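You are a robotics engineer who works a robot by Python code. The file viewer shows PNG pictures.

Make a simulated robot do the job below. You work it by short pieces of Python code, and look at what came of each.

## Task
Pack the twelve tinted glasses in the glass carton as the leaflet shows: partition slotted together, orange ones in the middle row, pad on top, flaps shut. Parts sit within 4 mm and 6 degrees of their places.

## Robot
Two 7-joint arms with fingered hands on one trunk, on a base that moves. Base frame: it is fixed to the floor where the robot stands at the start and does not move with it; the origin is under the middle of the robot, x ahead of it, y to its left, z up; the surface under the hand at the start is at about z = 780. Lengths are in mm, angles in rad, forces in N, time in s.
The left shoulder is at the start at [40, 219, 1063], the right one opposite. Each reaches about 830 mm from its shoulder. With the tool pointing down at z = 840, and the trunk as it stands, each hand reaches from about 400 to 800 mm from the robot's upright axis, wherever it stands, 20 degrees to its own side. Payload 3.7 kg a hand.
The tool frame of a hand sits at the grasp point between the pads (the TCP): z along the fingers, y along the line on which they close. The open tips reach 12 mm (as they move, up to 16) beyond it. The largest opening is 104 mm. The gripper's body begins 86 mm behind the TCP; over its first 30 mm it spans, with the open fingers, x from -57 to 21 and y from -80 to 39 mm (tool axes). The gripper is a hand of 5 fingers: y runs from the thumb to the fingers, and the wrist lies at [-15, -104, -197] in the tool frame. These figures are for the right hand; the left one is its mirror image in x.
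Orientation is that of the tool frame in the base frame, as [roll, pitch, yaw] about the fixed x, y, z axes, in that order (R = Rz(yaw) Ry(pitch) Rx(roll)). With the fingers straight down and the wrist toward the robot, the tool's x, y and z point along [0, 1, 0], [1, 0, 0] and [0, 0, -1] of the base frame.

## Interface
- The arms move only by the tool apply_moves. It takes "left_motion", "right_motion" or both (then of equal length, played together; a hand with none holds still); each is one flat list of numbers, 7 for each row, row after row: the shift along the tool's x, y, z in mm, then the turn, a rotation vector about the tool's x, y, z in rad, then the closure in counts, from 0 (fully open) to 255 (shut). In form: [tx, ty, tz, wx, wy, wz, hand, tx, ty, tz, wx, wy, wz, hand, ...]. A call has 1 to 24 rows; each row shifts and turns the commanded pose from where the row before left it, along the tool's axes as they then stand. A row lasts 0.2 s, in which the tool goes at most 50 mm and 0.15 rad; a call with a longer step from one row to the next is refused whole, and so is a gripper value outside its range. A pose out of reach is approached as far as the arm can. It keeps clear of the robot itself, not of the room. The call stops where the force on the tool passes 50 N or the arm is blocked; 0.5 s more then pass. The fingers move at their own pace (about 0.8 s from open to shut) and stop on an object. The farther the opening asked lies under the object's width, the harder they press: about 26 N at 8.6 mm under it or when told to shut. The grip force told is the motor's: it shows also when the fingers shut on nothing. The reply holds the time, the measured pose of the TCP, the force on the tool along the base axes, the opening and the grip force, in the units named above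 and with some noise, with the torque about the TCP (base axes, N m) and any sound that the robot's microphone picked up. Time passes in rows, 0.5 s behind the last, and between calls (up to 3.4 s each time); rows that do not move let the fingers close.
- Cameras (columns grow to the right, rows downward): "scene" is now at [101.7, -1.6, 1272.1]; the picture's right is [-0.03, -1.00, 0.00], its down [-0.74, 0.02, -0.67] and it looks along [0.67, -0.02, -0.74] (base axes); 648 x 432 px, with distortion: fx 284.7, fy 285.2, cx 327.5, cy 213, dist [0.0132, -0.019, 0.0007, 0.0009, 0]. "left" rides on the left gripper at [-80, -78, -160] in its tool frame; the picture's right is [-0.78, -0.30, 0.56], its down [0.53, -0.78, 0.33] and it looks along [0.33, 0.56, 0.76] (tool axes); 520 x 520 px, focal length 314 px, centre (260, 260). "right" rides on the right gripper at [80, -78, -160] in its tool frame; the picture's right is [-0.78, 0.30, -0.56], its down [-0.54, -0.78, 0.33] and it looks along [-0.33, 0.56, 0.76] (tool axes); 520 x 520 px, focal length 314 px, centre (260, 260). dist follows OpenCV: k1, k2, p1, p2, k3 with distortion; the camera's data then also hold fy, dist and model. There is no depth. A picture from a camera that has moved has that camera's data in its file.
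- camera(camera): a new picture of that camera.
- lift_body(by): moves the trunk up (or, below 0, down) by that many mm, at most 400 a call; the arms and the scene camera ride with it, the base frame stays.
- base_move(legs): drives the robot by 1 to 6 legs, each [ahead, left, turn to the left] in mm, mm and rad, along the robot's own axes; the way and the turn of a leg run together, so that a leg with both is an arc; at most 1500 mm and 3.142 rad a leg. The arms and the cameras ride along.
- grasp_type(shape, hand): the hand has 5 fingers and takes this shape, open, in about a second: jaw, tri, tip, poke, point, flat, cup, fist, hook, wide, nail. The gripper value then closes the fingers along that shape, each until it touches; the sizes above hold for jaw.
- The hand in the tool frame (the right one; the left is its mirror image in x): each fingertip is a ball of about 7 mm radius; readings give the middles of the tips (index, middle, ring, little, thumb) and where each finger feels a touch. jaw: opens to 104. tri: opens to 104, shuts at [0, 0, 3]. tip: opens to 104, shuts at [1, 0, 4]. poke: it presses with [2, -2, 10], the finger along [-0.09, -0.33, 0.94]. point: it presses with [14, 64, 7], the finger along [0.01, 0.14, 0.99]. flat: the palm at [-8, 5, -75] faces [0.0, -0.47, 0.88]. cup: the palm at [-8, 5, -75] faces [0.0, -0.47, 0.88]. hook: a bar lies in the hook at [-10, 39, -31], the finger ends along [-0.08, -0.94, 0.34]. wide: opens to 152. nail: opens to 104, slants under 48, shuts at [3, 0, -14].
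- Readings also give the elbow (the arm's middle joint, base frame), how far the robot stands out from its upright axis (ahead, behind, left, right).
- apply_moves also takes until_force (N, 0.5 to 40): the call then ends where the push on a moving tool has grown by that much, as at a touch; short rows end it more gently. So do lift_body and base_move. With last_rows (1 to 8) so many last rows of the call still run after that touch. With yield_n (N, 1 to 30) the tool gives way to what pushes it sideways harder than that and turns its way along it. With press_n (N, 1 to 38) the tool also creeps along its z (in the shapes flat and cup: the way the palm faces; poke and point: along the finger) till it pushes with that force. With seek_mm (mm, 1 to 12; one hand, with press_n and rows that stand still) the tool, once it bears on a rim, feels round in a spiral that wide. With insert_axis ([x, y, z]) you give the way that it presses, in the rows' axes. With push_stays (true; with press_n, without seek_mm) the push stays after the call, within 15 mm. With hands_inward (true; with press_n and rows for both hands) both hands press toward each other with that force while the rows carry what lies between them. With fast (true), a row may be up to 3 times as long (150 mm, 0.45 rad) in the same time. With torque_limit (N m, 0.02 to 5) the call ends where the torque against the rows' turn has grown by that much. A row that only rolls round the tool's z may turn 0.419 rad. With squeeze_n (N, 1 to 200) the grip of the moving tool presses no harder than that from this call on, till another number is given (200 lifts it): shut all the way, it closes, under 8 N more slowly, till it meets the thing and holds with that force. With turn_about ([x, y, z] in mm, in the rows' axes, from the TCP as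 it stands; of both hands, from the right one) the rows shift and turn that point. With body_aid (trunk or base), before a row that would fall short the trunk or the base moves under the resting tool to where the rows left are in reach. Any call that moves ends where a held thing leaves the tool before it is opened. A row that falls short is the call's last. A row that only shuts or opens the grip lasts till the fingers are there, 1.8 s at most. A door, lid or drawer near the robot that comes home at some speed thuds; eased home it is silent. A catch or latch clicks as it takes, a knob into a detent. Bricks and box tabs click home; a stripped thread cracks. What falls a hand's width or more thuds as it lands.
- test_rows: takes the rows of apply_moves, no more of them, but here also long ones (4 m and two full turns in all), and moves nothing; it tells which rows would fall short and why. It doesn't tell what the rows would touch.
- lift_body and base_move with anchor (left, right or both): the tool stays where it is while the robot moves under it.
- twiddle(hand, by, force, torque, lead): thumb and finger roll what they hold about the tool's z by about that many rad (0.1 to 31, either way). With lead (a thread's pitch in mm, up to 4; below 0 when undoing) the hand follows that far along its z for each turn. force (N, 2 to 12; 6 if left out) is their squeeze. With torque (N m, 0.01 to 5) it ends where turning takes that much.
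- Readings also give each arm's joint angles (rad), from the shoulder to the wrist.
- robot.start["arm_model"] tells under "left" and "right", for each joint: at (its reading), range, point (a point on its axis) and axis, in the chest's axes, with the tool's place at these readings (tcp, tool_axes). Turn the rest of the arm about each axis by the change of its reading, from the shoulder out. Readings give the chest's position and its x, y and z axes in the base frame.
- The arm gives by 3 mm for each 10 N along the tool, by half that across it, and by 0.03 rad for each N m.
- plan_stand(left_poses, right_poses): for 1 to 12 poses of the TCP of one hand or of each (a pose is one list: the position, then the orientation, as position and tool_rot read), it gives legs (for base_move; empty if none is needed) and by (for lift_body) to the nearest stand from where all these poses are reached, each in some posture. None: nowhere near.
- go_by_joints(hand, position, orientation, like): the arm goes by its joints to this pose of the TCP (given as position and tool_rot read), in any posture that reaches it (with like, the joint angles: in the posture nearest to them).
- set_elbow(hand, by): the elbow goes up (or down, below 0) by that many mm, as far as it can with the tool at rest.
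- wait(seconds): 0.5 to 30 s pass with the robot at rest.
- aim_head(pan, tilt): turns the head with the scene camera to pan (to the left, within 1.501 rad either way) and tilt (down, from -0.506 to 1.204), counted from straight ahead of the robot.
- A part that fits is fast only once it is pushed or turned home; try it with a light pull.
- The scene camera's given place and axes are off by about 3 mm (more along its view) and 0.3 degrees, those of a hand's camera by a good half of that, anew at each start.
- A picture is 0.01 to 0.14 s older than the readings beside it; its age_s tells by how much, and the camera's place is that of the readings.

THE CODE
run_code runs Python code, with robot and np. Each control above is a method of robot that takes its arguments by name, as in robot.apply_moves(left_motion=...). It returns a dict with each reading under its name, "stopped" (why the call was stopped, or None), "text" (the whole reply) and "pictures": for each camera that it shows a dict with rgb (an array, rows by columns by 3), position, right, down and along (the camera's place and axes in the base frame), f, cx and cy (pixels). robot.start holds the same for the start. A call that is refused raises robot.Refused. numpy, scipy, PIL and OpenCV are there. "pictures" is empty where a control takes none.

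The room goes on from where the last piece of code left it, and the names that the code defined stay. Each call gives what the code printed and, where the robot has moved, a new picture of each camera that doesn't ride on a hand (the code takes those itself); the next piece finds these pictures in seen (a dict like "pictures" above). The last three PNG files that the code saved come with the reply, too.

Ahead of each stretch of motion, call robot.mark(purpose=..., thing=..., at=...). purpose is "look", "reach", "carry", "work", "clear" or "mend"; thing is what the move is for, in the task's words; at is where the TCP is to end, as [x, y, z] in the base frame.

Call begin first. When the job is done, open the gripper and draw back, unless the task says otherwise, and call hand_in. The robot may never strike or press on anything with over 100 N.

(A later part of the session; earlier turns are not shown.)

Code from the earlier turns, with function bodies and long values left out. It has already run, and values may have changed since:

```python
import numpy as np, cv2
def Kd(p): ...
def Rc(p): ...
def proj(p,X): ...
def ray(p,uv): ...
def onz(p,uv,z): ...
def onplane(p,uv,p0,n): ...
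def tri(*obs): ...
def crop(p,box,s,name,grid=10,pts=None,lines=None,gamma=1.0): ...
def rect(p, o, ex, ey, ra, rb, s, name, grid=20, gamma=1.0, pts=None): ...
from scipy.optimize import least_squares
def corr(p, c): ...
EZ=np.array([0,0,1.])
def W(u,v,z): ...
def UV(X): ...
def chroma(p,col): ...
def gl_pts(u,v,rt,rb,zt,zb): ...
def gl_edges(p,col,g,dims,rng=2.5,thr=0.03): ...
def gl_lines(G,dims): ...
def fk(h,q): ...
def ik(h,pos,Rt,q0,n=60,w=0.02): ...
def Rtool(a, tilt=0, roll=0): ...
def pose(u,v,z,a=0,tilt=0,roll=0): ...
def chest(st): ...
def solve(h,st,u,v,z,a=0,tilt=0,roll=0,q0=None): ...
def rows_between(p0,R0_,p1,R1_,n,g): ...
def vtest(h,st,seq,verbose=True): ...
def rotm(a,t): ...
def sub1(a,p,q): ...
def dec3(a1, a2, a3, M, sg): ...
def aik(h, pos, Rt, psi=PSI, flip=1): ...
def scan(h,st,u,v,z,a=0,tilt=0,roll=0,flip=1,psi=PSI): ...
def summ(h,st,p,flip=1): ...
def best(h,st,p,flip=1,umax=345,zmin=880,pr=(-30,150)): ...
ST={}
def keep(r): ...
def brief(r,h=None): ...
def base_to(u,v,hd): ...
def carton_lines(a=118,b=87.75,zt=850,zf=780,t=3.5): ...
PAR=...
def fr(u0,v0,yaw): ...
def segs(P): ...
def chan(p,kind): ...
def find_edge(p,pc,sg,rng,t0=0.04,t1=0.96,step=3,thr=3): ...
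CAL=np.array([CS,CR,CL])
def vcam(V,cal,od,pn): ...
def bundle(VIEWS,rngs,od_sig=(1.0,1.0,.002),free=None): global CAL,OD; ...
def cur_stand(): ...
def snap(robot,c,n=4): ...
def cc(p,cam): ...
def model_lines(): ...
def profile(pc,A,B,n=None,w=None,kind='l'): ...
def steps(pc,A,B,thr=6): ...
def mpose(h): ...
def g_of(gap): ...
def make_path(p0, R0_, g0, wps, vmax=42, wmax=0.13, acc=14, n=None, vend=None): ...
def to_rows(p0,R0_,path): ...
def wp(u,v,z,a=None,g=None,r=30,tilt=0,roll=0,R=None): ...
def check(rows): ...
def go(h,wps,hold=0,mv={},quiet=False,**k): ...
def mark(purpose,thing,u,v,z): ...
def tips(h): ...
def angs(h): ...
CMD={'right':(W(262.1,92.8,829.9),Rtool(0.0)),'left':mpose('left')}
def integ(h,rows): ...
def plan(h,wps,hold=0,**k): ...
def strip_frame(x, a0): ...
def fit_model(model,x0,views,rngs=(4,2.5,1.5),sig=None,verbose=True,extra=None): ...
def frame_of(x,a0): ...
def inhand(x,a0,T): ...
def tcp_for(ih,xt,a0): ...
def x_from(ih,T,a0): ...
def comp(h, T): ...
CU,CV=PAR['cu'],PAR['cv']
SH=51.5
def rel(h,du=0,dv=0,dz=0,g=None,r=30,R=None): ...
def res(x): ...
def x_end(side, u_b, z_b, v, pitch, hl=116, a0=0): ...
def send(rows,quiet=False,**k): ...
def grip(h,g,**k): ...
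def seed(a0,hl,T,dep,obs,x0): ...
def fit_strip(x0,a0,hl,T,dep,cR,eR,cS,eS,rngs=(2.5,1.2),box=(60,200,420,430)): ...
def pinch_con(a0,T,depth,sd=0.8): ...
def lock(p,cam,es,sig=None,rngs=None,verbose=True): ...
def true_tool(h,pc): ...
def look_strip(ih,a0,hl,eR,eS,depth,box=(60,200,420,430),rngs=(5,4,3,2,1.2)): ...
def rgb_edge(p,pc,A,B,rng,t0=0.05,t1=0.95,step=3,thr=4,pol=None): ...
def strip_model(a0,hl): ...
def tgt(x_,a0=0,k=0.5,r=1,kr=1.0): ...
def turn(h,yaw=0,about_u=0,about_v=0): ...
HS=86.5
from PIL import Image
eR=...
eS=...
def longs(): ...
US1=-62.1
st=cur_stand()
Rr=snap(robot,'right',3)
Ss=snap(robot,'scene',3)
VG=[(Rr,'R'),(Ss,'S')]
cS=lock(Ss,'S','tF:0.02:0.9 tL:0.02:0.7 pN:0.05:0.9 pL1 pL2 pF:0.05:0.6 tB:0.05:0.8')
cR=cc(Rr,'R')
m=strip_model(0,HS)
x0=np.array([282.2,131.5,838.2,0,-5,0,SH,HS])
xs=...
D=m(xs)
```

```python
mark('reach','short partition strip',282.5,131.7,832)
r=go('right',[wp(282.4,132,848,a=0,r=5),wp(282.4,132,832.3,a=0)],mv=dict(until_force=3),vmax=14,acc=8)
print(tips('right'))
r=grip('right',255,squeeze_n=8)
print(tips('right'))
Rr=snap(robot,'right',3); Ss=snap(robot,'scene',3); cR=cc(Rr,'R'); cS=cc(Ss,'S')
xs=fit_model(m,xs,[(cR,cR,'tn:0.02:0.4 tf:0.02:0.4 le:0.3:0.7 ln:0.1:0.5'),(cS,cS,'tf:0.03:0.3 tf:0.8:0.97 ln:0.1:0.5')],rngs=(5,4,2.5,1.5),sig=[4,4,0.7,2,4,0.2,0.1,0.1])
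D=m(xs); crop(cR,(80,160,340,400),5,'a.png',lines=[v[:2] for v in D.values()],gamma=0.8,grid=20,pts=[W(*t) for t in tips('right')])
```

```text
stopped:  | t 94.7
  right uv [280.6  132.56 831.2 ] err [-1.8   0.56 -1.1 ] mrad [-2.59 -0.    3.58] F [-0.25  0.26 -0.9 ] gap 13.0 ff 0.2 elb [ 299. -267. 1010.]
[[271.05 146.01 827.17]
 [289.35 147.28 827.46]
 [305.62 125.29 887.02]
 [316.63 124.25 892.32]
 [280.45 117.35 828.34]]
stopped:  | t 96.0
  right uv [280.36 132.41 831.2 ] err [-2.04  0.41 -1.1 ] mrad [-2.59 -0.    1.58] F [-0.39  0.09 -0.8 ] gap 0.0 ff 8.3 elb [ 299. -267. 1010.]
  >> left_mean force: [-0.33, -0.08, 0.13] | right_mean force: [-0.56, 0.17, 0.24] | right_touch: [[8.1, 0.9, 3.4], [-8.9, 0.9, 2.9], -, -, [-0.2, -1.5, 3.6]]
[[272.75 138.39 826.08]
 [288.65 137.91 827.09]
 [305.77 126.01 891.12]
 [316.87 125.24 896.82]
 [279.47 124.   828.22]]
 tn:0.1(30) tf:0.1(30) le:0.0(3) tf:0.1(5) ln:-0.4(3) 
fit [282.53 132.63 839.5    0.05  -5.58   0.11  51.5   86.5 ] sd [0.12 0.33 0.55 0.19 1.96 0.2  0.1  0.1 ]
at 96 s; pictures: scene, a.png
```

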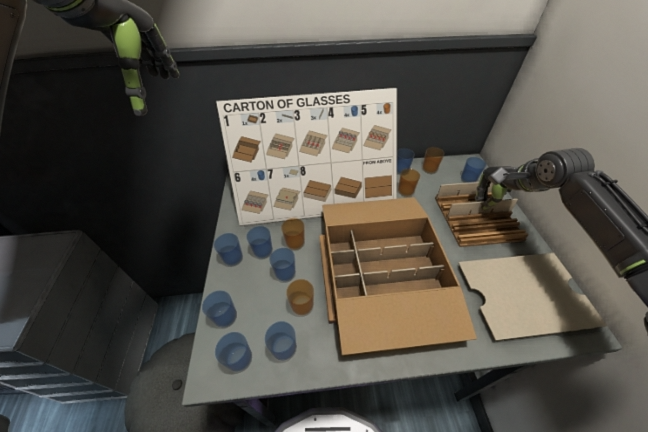

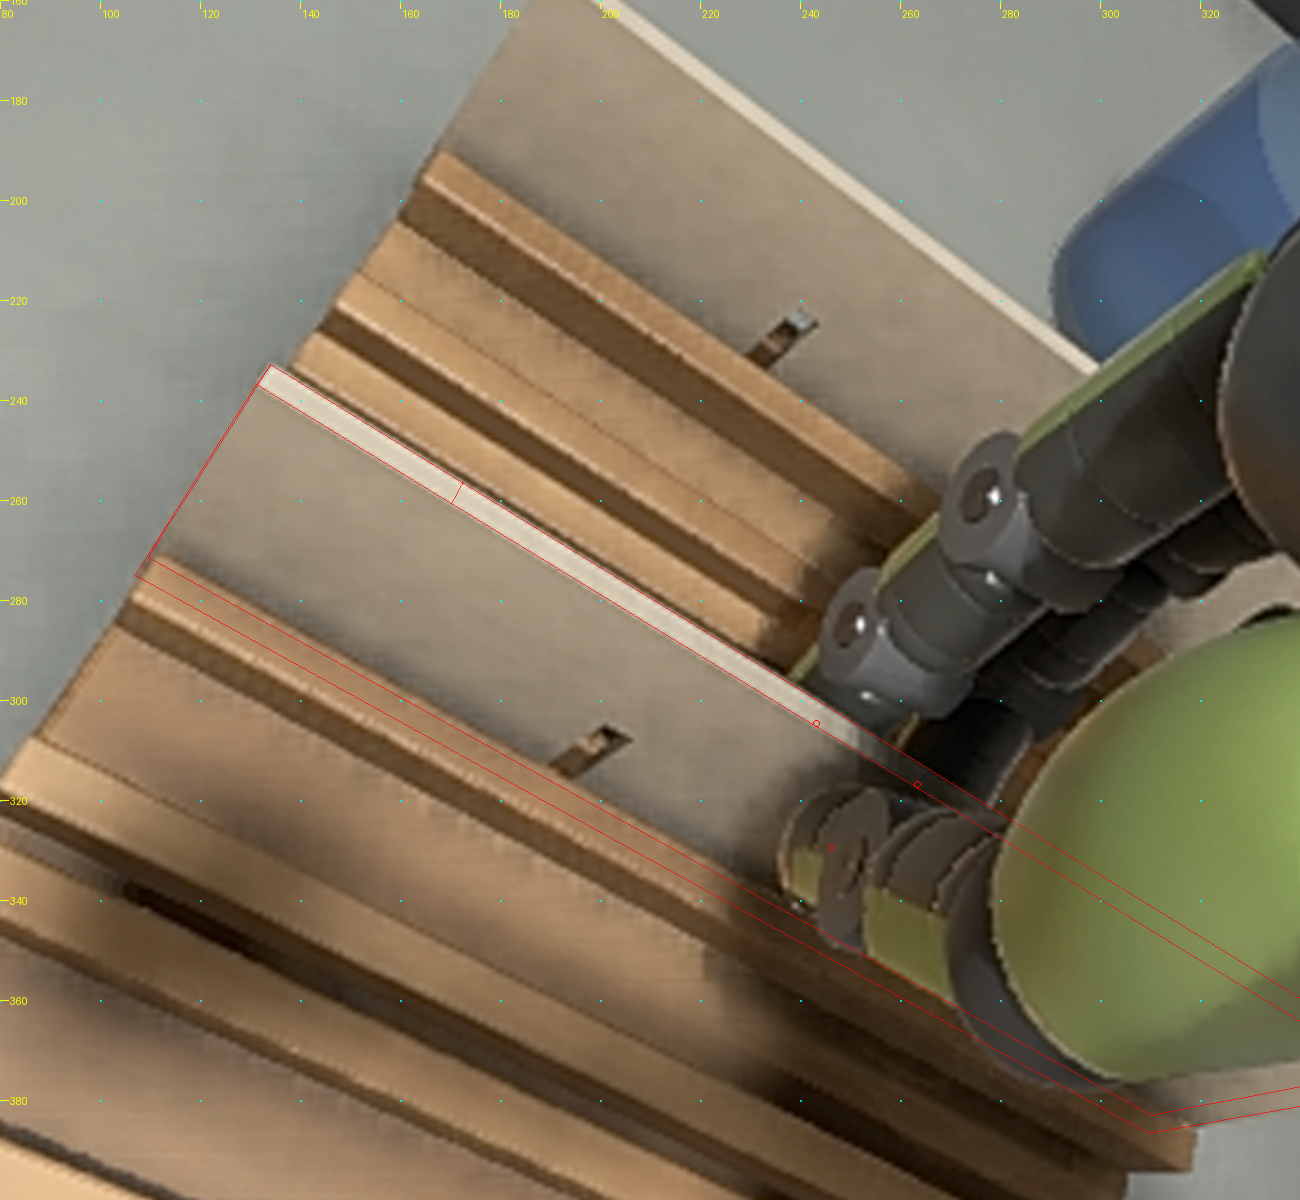

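```python
T=mpose('right'); ih=inhand(xs,0,T); print(ih)
UM=CU+0.7
zt=862+SH
Tt=tcp_for(ih,[UM,CV,zt,-12,0,0],90); print(UV(Tt[0]))
mark('carry','short partition strip',*UV(Tt[0]))
r=go('right',[rel('right',dv=2.5,dz=30,r=12),wp(270,125,925,a=5,r=50),wp(120,40,935,a=45,r=80),dict(p=Tt[0]+20*EZ,R=Tt[1],r=18),dict(p=Tt[0],R=Tt[1])],vmax=36,wmax=0.11,acc=10)
Rr=snap(robot,'right',3); Ss=snap(robot,'scene',3)
cR=lock(Rr,'R',eR[0]); cS=lock(Ss,'S',eS[0]); T=true_tool('right',cR); x0=x_from(ih,T,90); print(x0)
D=strip_model(90,HS)(x0)
crop(cR,(40,120,440,500),3.3,'a.png',lines=[v[:2] for v in D.values()]+model_lines(),gamma=0.8,grid=20)
crop(cS,(315,190,475,320),6,'b.png',lines=[v[:2] for v in D.values()],gamma=0.8,grid=20)
```

```text
(array([-2.18,  0.2 , -8.3 ]), array([[-1.  , -0.  , -0.  ],
       [-0.  ,  1.  ,  0.09],
       [ 0.  ,  0.09, -1.  ]]))
[ -3.96  -5.76 905.21]
stopped:  | t 100.1
  right uv [ -5.75  -4.69 905.8 ] err [-1.8   1.07  0.59] mrad [-3.22  3.63 -1.16] F [ 0.05 -0.22 -1.  ] gap 0.0 ff 7.9 elb [ 272. -247.  994.]
  >> right_touch: [[9.3, 0.1, 4.6], [-9.7, 1.3, 3.2], -, -, [1.0, -2.5, 2.7]]
lock R [ 0.06 -1.58 -0.33] [-1.6  -2.87 -1.41]  rimN:-0.2 rimL:0.0 rimF:-0.6 nfL:-0.2 ff:-0.2 tL:0.2 tF:-0.2 flF:-0.2
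lock S [ 0.26 -0.19 -0.35] [-0.03 -0.03  0.24]  rimN:0.1 rimL:0.1 rimR:0.2 nf:0.3 nfL:0.2 nfR:-0.1 tF:-0.1 tL:-0.1 pN:-0.1 pL1:-0.2 pL2:0.1
[ -5.53  -3.66 914.61 -12.    -0.02   0.27]
at 100 s; pictures: scene, a.png, b.png
```

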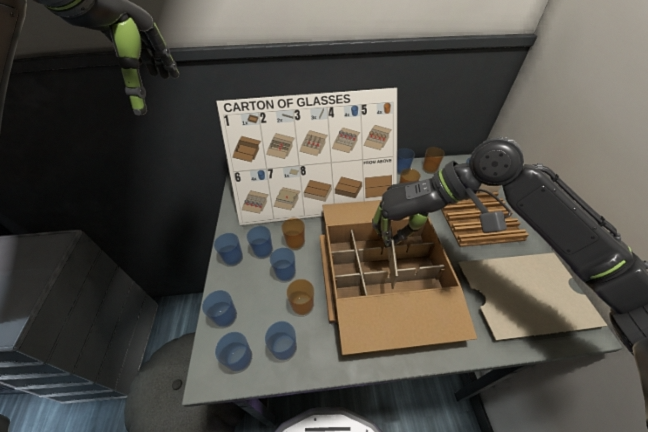

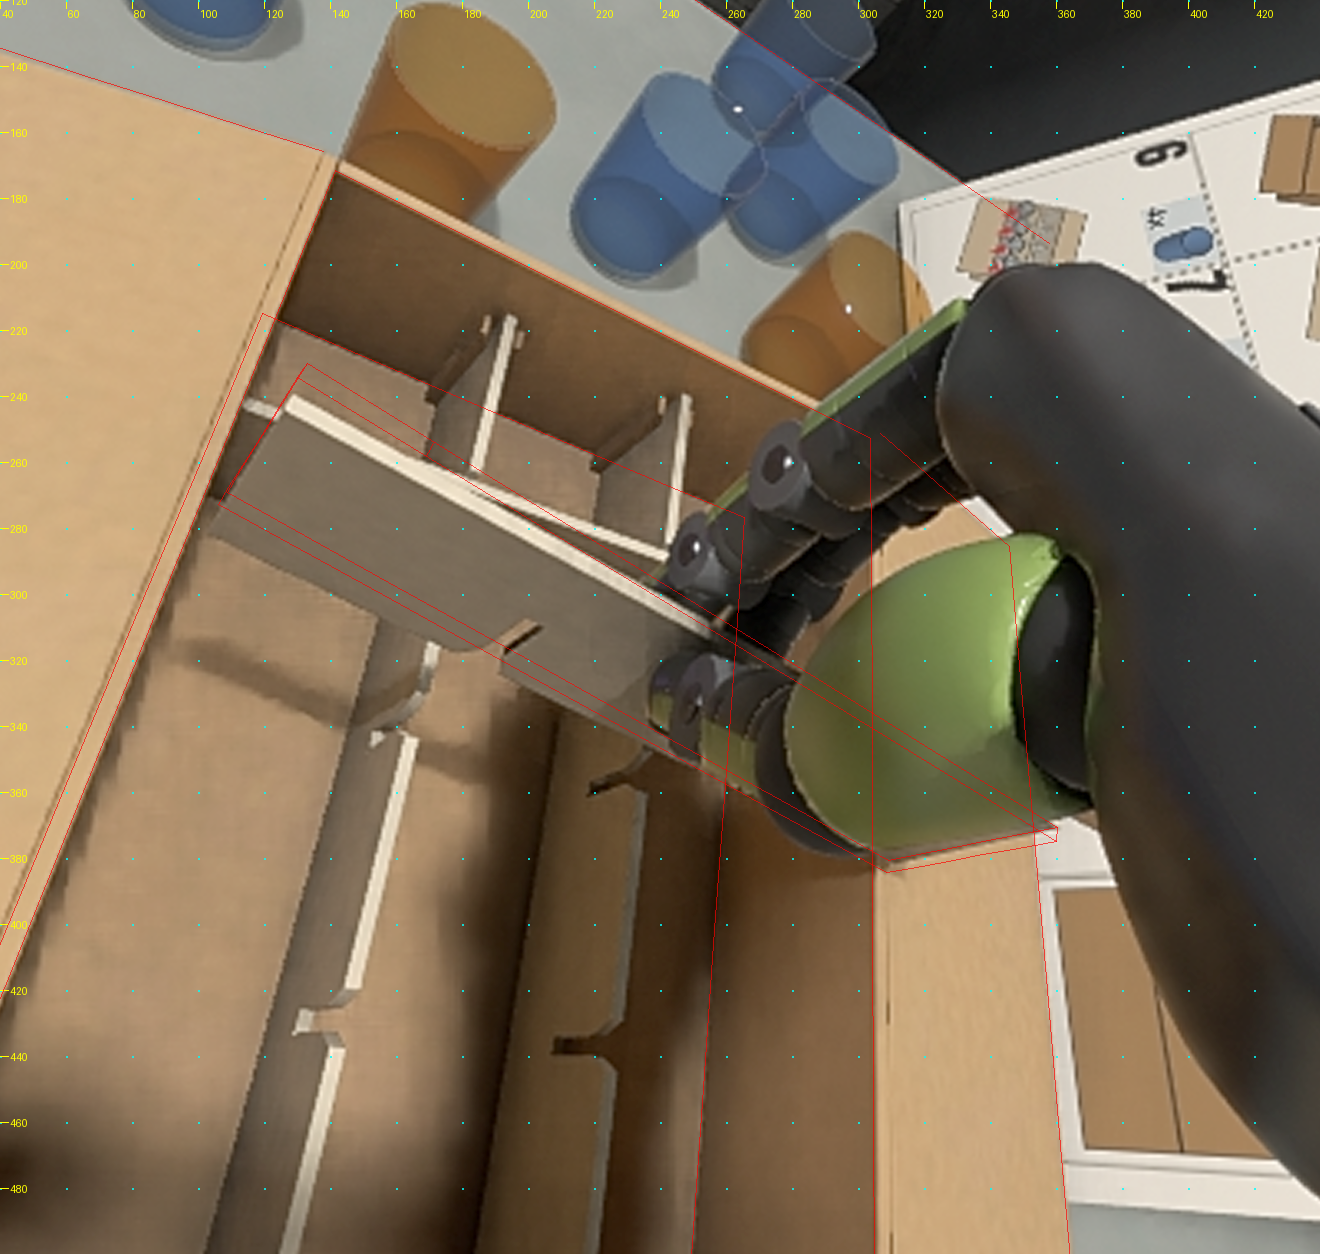

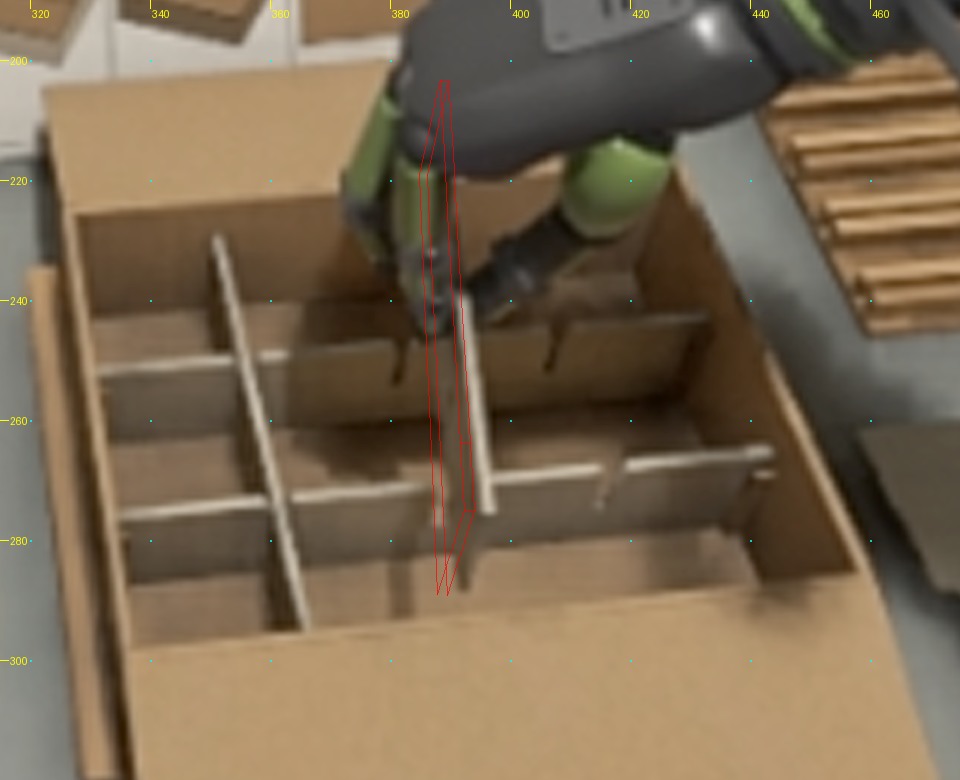

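```python
def refit_carton(views,keys=('cu','cv','cy'),apply=False):
    P0=dict(PAR); n=len(keys); x=np.zeros(n+6*len(views))
    SG={'S':(.5,.5,.5,.001,.001,.001),'R':(1,1,1,.0025,.0025,.0025),'L':(2,2,2,.005,.005,.005)}
    def Pof(x):
        P=dict(P0)
        for k,d in zip(keys,x): P[k]=P0[k]+d
        return P
    for rng in (4,2.5,1.3):
        D=segs(Pof(x)); M=[]
        for i,(p,cam,es) in enumerate(views):
            pc=corr(p,CAL['SRL'.index(cam)]+x[n+6*i:n+6*i+6])
            for e in es.split():
                e=e.split(':'); m=find_edge(p,pc,D[e[0]],min(rng,2.5) if cam=='S' else rng,*[float(v) for v in e[1:]])
                if len(m)>=2: M.append((i,e[0],np.array([a[0] for a in m]),np.array([a[1] for a in m]),np.array([a[2] for a in m])))
        def res(x,rep=False):
            D=segs(Pof(x)); pcs=[corr(p,CAL['SRL'.index(cam)]+x[n+6*i:n+6*i+6]) for i,(p,cam,es) in enumerate(views)]; r=[]; o=''; f=max(0.4,rng/4)
            for i,e,t,xy,N in M:
                d=((proj(pcs[i],D[e][0]+t[:,None]*(D[e][1]-D[e][0]))-xy)*N).sum(1)
                r+=list(f*np.sign(d)*np.sqrt(np.log1p((d/f)**2))/0.25*min(1,np.sqrt(4/len(d)))); o+=f' {i}{e}:{np.median(d):.1f}'
            if rep: print(o)
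            return np.r_[r,np.concatenate([x[n+6*i:n+6*i+6]/np.array(SG[v[1]]) for i,v in enumerate(views)])]
        x=least_squares(res,x,x_scale='jac').x
    res(x,True); print({k:(round(P0[k],4),round(d,4)) for k,d in zip(keys,x)}); 
    if apply: PAR.update(Pof(x))
    return x
print(PAR)
eSfull='rimN rimF rimL:0.05:0.9 rimR:0.05:0.9 nf nfL nfR ff ffR ffL tF:0.02:0.9 tL:0.02:0.7 pN:0.05:0.9 pL1 pL2 pF:0.05:0.6 tB:0.05:0.8'
xx=refit_carton([(VG[1][0],'S',eSfull),(Rr,'R',eR[0]),(Ss,'S',eS[0])])
```

```text
{'cu': np.float64(-3.633904626382267), 'cv': np.float64(-3.7669002029519216), 'cy': np.float64(0.00018682196116069912), 'a': np.float64(116.8283624274842), 'b': np.float64(87.47742693603945), 'zt': np.float64(854.162493332328), 'zf': np.float64(785.3903487180327), 'aw': np.float64(120.63305972917793), 'vff': np.float64(178.3724701706266), 'zff': np.float64(830.896627579061), 'vnf': np.float64(-178.1558784874558), 'znf': np.float64(831.8719373339536), 'pu': np.float64(281.8498319055936), 'pv': np.float64(-93.8438898094833), 'py': np.float64(-0.0010181918766750148), 'pa': np.float64(115.02208084181295), 'pb': np.float64(85.42115044613864), 'pz': np.float64(799.1796985295397), 'zs': np.float64(838.1812213817598), 'sy': np.float64(0.0006043074321256738), 'v1': np.float64(54.19655153861925), 'v2': np.float64(90.51022854016651), 'v3': np.float64(126.79941001026809), 'v4': np.float64(162.97286616424816), 'v5': np.float64(199.261951885294), 'tz': np.float64(778.9415211414604), 'tf': np.float64(-218.33390618997413), 'tl': np.float64(-403.9396012043753), 'tr': np.float64(426.9975517514012), 'tb': np.float64(397.63814907714556), 'ty': np.float64(-0.00010096963714917652)}
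 0rimN:0.3 0rimF:0.0 0rimL:0.3 0rimR:0.1 0nf:0.1 0nfL:0.1 0nfR:-0.1 0ff:-0.3 0ffR:0.0 0ffL:0.1 0tF:-0.0 0tL:-0.0 0pN:-0.1 0pL1:-0.1 0pL2:0.0 0pF:0.1 0tB:-0.0 1rimN:0.0 1rimL:0.0 1rimF:-0.4 1nfL:-0.2 1ff:-0.2 1tL:0.2 1tF:-0.1 1flF:-0.1 2rimN:0.2 2rimL:0.2 2rimR:0.1 2nf:0.1 2nfL:0.1 2nfR:-0.1 2tF:0.1 2tL:-0.0 2pN:-0.1 2pL1:-0.1 2pL2:0.3
{'cu': (np.float64(-3.6339), np.float64(-0.6508)), 'cv': (np.float64(-3.7669), np.float64(-0.5776)), 'cy': (np.float64(0.0002), np.float64(0.0018))}
at 100 s; pictures: none, as the robot has not moved
```

```python
for k,d in zip(('cu','cv','cy'),xx): PAR[k]+=d
CU,CV=PAR['cu'],PAR['cv']; CYAW=np.degrees(PAR['cy'])
def longs():
    L=[]; C=fr(PAR['cu'],PAR['cv'],PAR['cy'])
    for v in (-29.6,29.6):
        for dv in(-1.5,1.5):
            us=[-116]+[k*59.3+s*4.7 for k in(-1,0,1) for s in(-1,1)]+[116]
            for i in range(0,8,2): L.append((C(us[i],v+dv,834.6),C(us[i+1],v+dv,834.6)))
        for k in(-1,0,1):
            for s in(-1,1): L.append((C(k*59.3+s*1.9,v-1.5,828),C(k*59.3+s*1.9,v-1.5,808.8)))
    return L
cR=lock(Rr,'R',eR[0]); cS=lock(Ss,'S',eS[0]); T=true_tool('right',cR); x0=x_from(ih,T,90)
x0=seed(90,HS,T,7.5,[(cR,(-HS,1.5,0),(127.7,239.2)),(cR,(-HS,-1.5,0),(125.3,243.2)),(cR,(-HS,-1.5,-SH),(102,281.5)),(cS,(-HS,0,0),(396.5,275.3))],x0)
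DEP=7.5
x=fit_strip(x0,90,HS,T,DEP,cR,eR[1],cS,eS[1],(2.5,1.2),(80,200,380,440))
crop(cR,(110,290,260,450),7,'c.png',lines=longs(),gamma=0.8,grid=20)
```

```text
lock R [-0.8  -2.62  0.01] [-2.38 -1.68 -1.96]  rimN:0.0 rimL:0.0 rimF:-0.4 nfL:-0.2 ff:-0.2 tL:0.2 tF:-0.1 flF:-0.1
lock S [-0.01  0.03 -0.31] [-0.21 -0.08 -0.2 ]  rimN:0.2 rimL:0.2 rimR:0.1 nf:0.1 nfL:0.1 nfR:-0.1 tF:0.1 tL:-0.0 pN:-0.0 pL1:-0.1 pL2:0.2
seed [ -6.61  -4.   914.02  -8.05  -0.33   0.01] [ 0.3  -0.19 -0.05  0.45 -0.24 -0.13 -0.37  0.52 -0.01 -0.34]
 tn:0.1(30) tf:0.2(28) bn:-0.1(16) bn:0.1(7) le:-0.1(3) ln:0.0(11) tn:0.4(8) tf:0.1(8) le:0.1(3) [ 1.57 -0.38]
fit [ -4.91  -3.99 914.03  -9.06  -0.08   0.3   51.52  86.5 ] sd [0.18 0.21 0.27 0.13 0.19 0.16 0.3  0.2 ]
  end [-18.52 -89.41 914.48] [-18.49 -89.69 862.96]
  end [  8.71  81.43 913.58] [  8.74  81.16 862.06]
at 100 s; pictures: a.png, b.png, c.png
```

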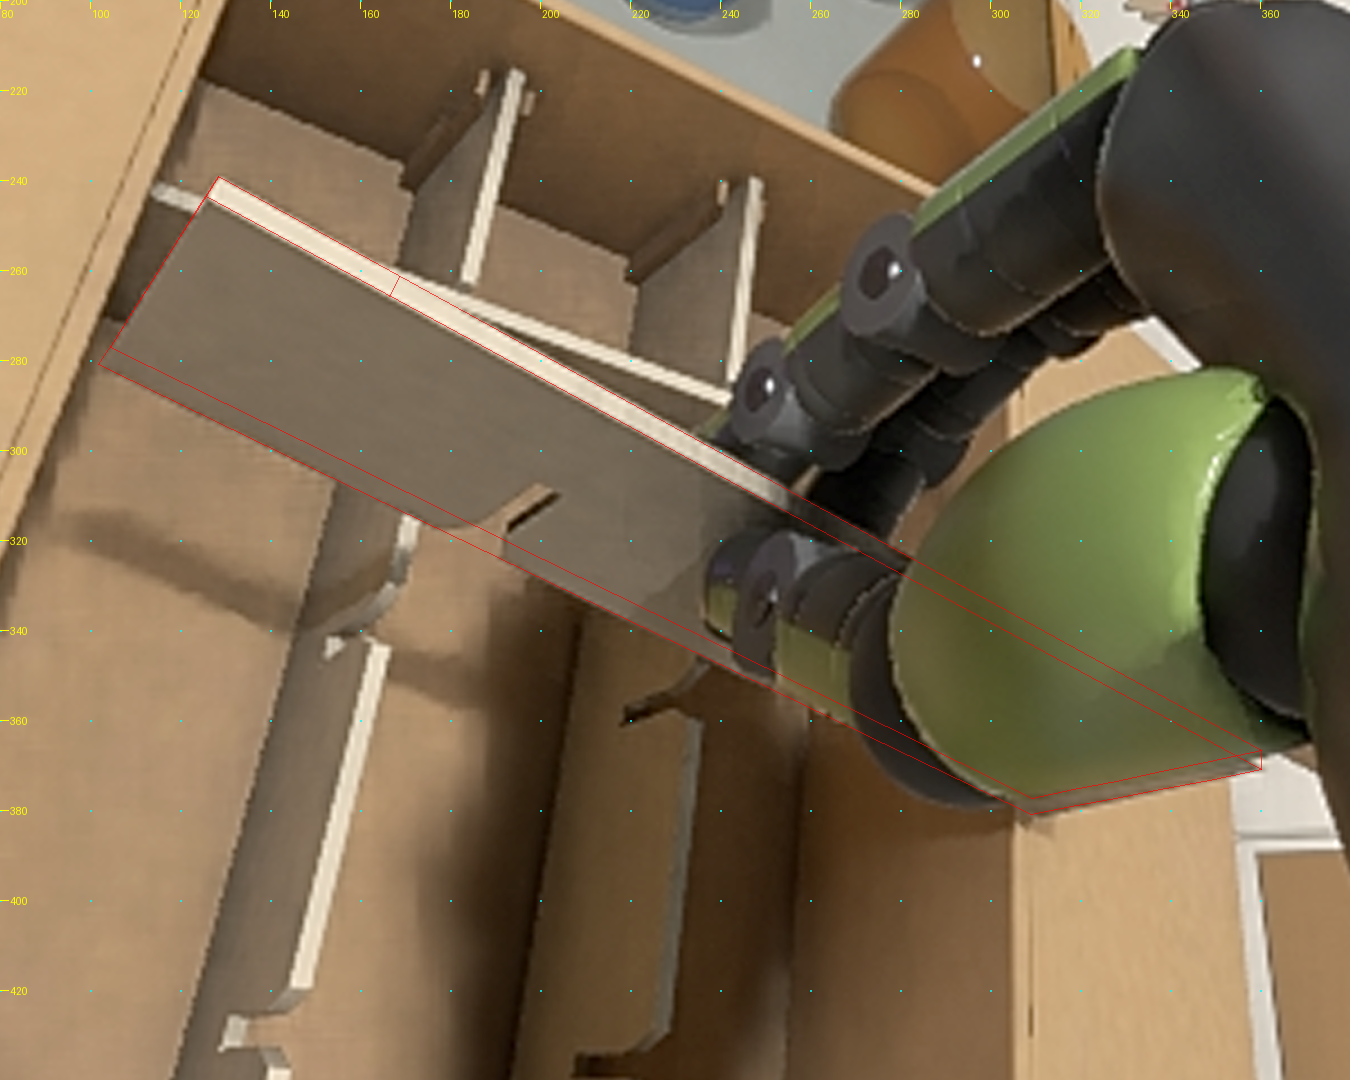

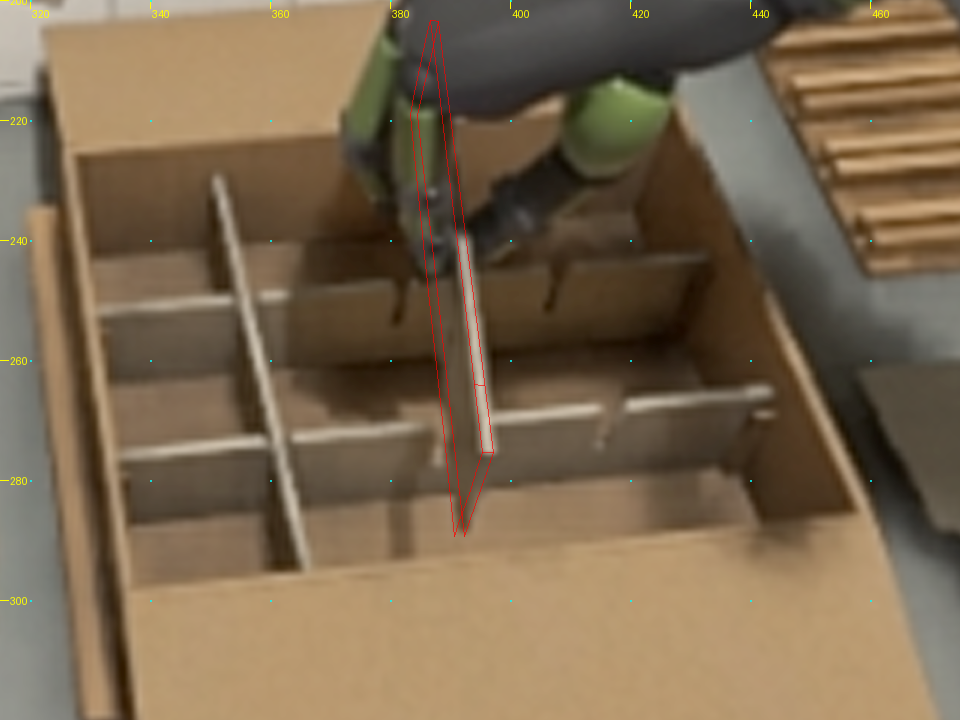

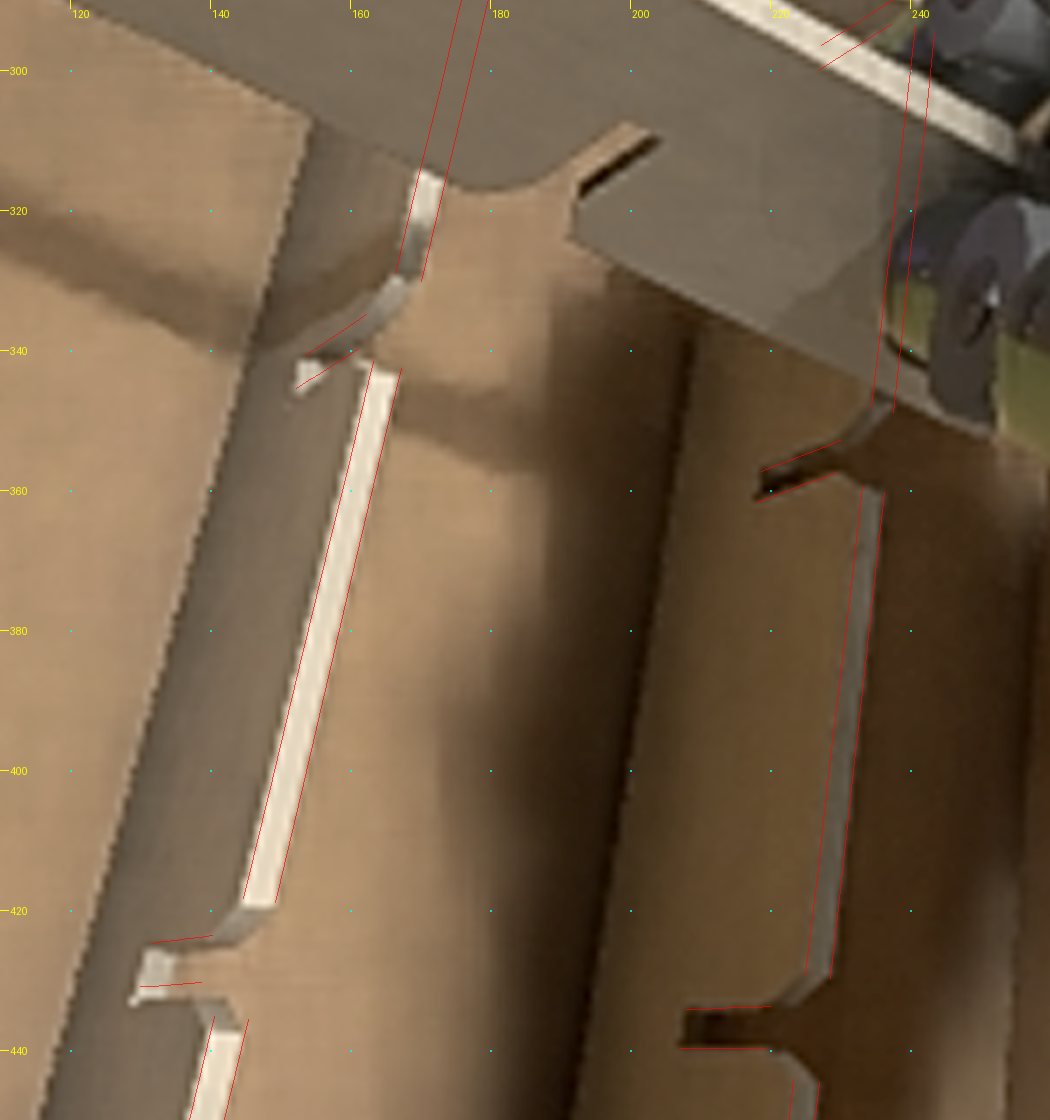

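```python
ih=inhand(x,90,T); print(ih[0])
UM=CU+0.4; zt=839+SH
mark('carry','short partition strip',UM,CV,zt-8)
w0=tgt([UM,CV+0.3,zt+16,-10,0,0],90,k=0.7,r=4); w1=tgt([UM,CV+0.3,zt,-9,0,0],90,k=0.7,r=1.5); w2=tgt([UM,CV+0.3,zt,0,0,0],90,k=0.7)
print(UV(CMD['right'][0]),UV(w1['p']),UV(w2['p']))
r=go('right',[w0,w1,w2],mv=dict(until_force=3),vmax=10,acc=5,wmax=0.05)
x,T,cR,cS=look_strip(ih,90,HS,eR,eS,DEP,box=(80,200,380,440))
```

```text
[-2.84 -1.22 -8.07]
[ -3.96  -5.76 905.21] [ -3.98  -5.96 881.94] [ -3.58  -6.32 881.94]
stopped:  | t 102.8
  right uv [ -4.8   -5.43 882.2 ] err [-1.22  0.89  0.26] mrad [-6.99  0.52 -3.19] F [ 0.44 -0.31  0.3 ] gap 0.0 ff 8.3 elb [ 265. -241.  990.]
  >> right_touch: [[8.1, -0.5, 4.9], [-8.8, 0.8, 2.7], -, -, [0.9, -2.7, 3.5]]
lock R [-0.54 -2.55 -0.44] [-3.57 -2.26 -0.07]  rimN:-0.0 rimL:-0.1 rimF:-0.3 nfL:-0.2 ff:-0.1 tL:0.2 tF:-0.1 flF:-0.1
lock S [-0.05  0.02 -0.24] [-0.06 -0.01 -0.08]  rimN:0.3 rimL:0.3 rimR:0.1 nf:0.1 nfL:0.1 nfR:-0.1 tF:0.1 tL:-0.0 pN:0.0 pL1:-0.1 pL2:0.3
true tcp [ -5.69  -7.33 882.79] cmd [ -3.58  -6.32 881.94] pred [ -3.57  -4.6  890.72  -0.22  -0.18   0.26]
 tn:0.2(30) tf:0.2(30) bn:-0.1(15) bn:0.1(7) le:-0.0(3) ln:0.1(10) tn:0.3(9) tf:0.4(9) le:-0.1(3) [ 0.14 -0.61]
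fit [ -4.58  -5.15 890.55  -0.53   0.13  -0.29  51.51  86.5 ] sd [0.19 0.21 0.29 0.14 0.19 0.18 0.3  0.2 ]
  end [ -5.38 -91.64 890.11] [ -5.49 -91.38 838.6 ]
  end [ -3.79  81.35 890.98] [ -3.9   81.61 839.47]
at 103 s; pictures: scene, a.png, b.png
```

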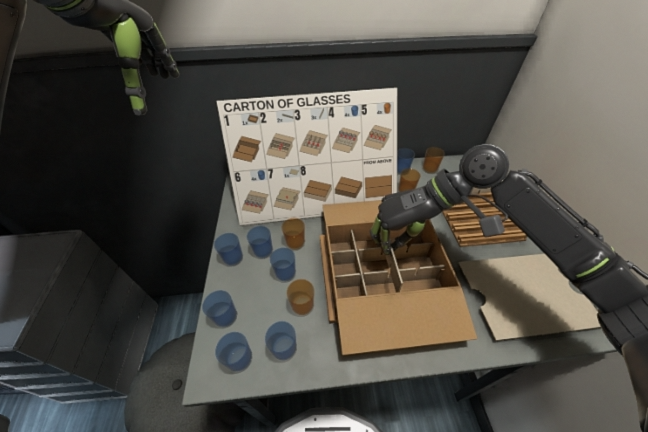

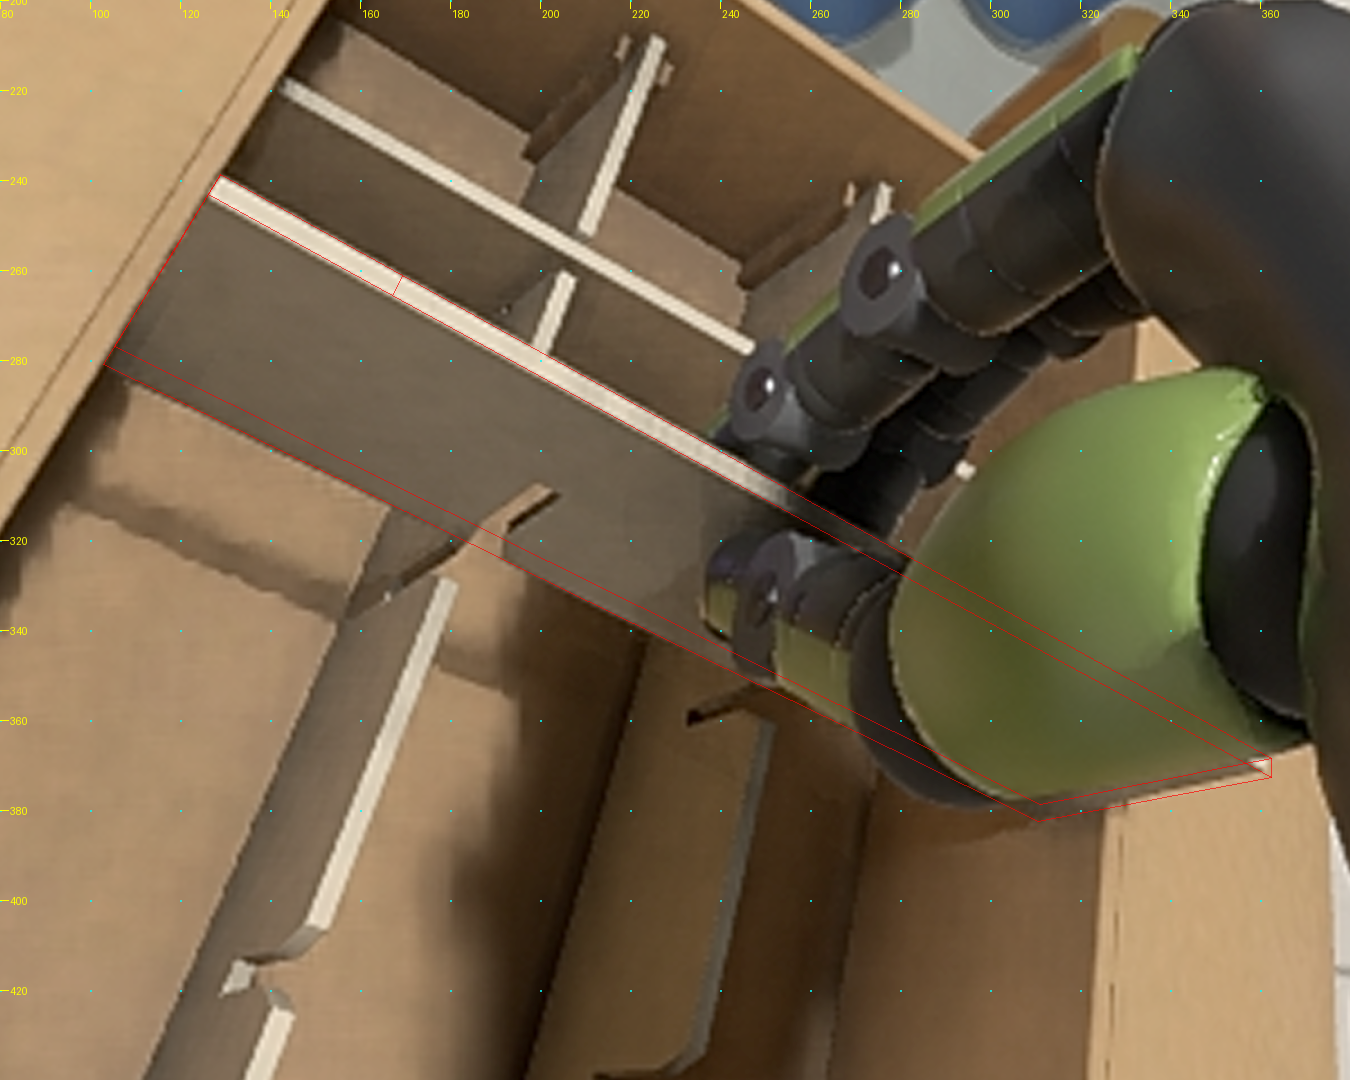

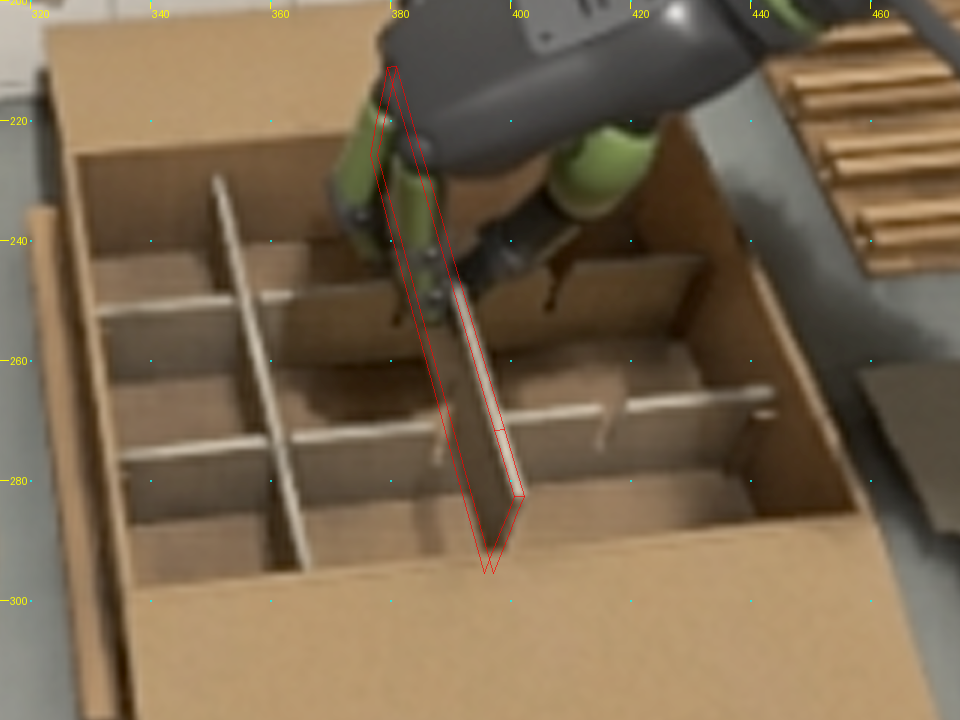

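```python
ih2=inhand(x,90,T); ih=((ih[0]+ih2[0])/2,ih2[1]); print(ih[0], x_from(ih,T,90))
mark('carry','short partition strip',UM,CV,862)
w1=tgt([UM,CV+0.45,890,CYAW,0,0],90,k=1,r=0.7)
w2=dict(w1); w2['p']=w1['p']-20*EZ
print(UV(CMD['right'][0]),UV(w1['p']))
r=go('right',[w1,w2],mv=dict(until_force=3),vmax=5,acc=2.5,wmax=0.03)
x,T,cR,cS=look_strip(ih,90,HS,eR,eS,DEP,box=(80,200,380,440))
crop(cR,(130,270,260,400),9,'c.png',lines=longs(),gamma=0.8,grid=20)
```

```text
[-2.54 -0.74 -7.94] [ -4.07  -4.87 890.63  -0.53   0.13  -0.29]
[ -3.58  -6.32 881.94] [ -3.35  -5.4  881.32]
stopped:  | t 104.4
  right uv [ -3.68  -2.92 860.8 ] err [-0.34  2.48 -0.52] mrad [-1.98  2.64  1.66] F [-0.17  0.14 -0.6 ] gap 0.0 ff 7.4 elb [ 261. -243.  977.]
  >> right_touch: [[7.6, -0.4, 3.5], [-8.6, 1.1, 2.9], -, -, [0.5, -3.0, 2.9]]
lock R [ 0.07 -2.37  0.94] [-2.89 -0.53 -1.55]  rimN:-0.0 rimL:0.0 rimF:-0.4 nfL:-0.0 ff:-0.1 tL:0.2 tF:0.0 flF:-0.7
lock S [-0.06  0.02 -0.31] [-0.1  -0.03 -0.26]  rimN:0.3 rimL:0.3 rimR:0.1 nf:0.1 nfL:0.1 nfR:-0.1 tF:0.1 tL:-0.0 pN:0.0 pL1:-0.1 pL2:0.2
true tcp [ -5.57  -3.52 860.96] cmd [ -3.35  -5.4  861.32] pred [ -4.    -1.05 868.8    0.43   0.17  -0.41]
 tn:0.2(30) tf:0.1(30) bn:-0.1(17) bn:0.4(7) le:0.1(3) ln:-0.0(11) tn:0.2(8) tf:0.4(8) le:-0.3(3) [ 0.29 -1.17]
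fit [ -4.17  -3.22 869.73  -0.28   0.35   0.64  51.51  86.5 ] sd [0.2  0.21 0.29 0.15 0.19 0.17 0.3  0.2 ]
  end [ -4.6  -89.72 870.69] [ -4.92 -90.29 819.18]
  end [ -3.74  83.28 868.77] [ -4.06  82.7  817.26]
at 104 s; pictures: scene, a.png, b.png, c.png
```

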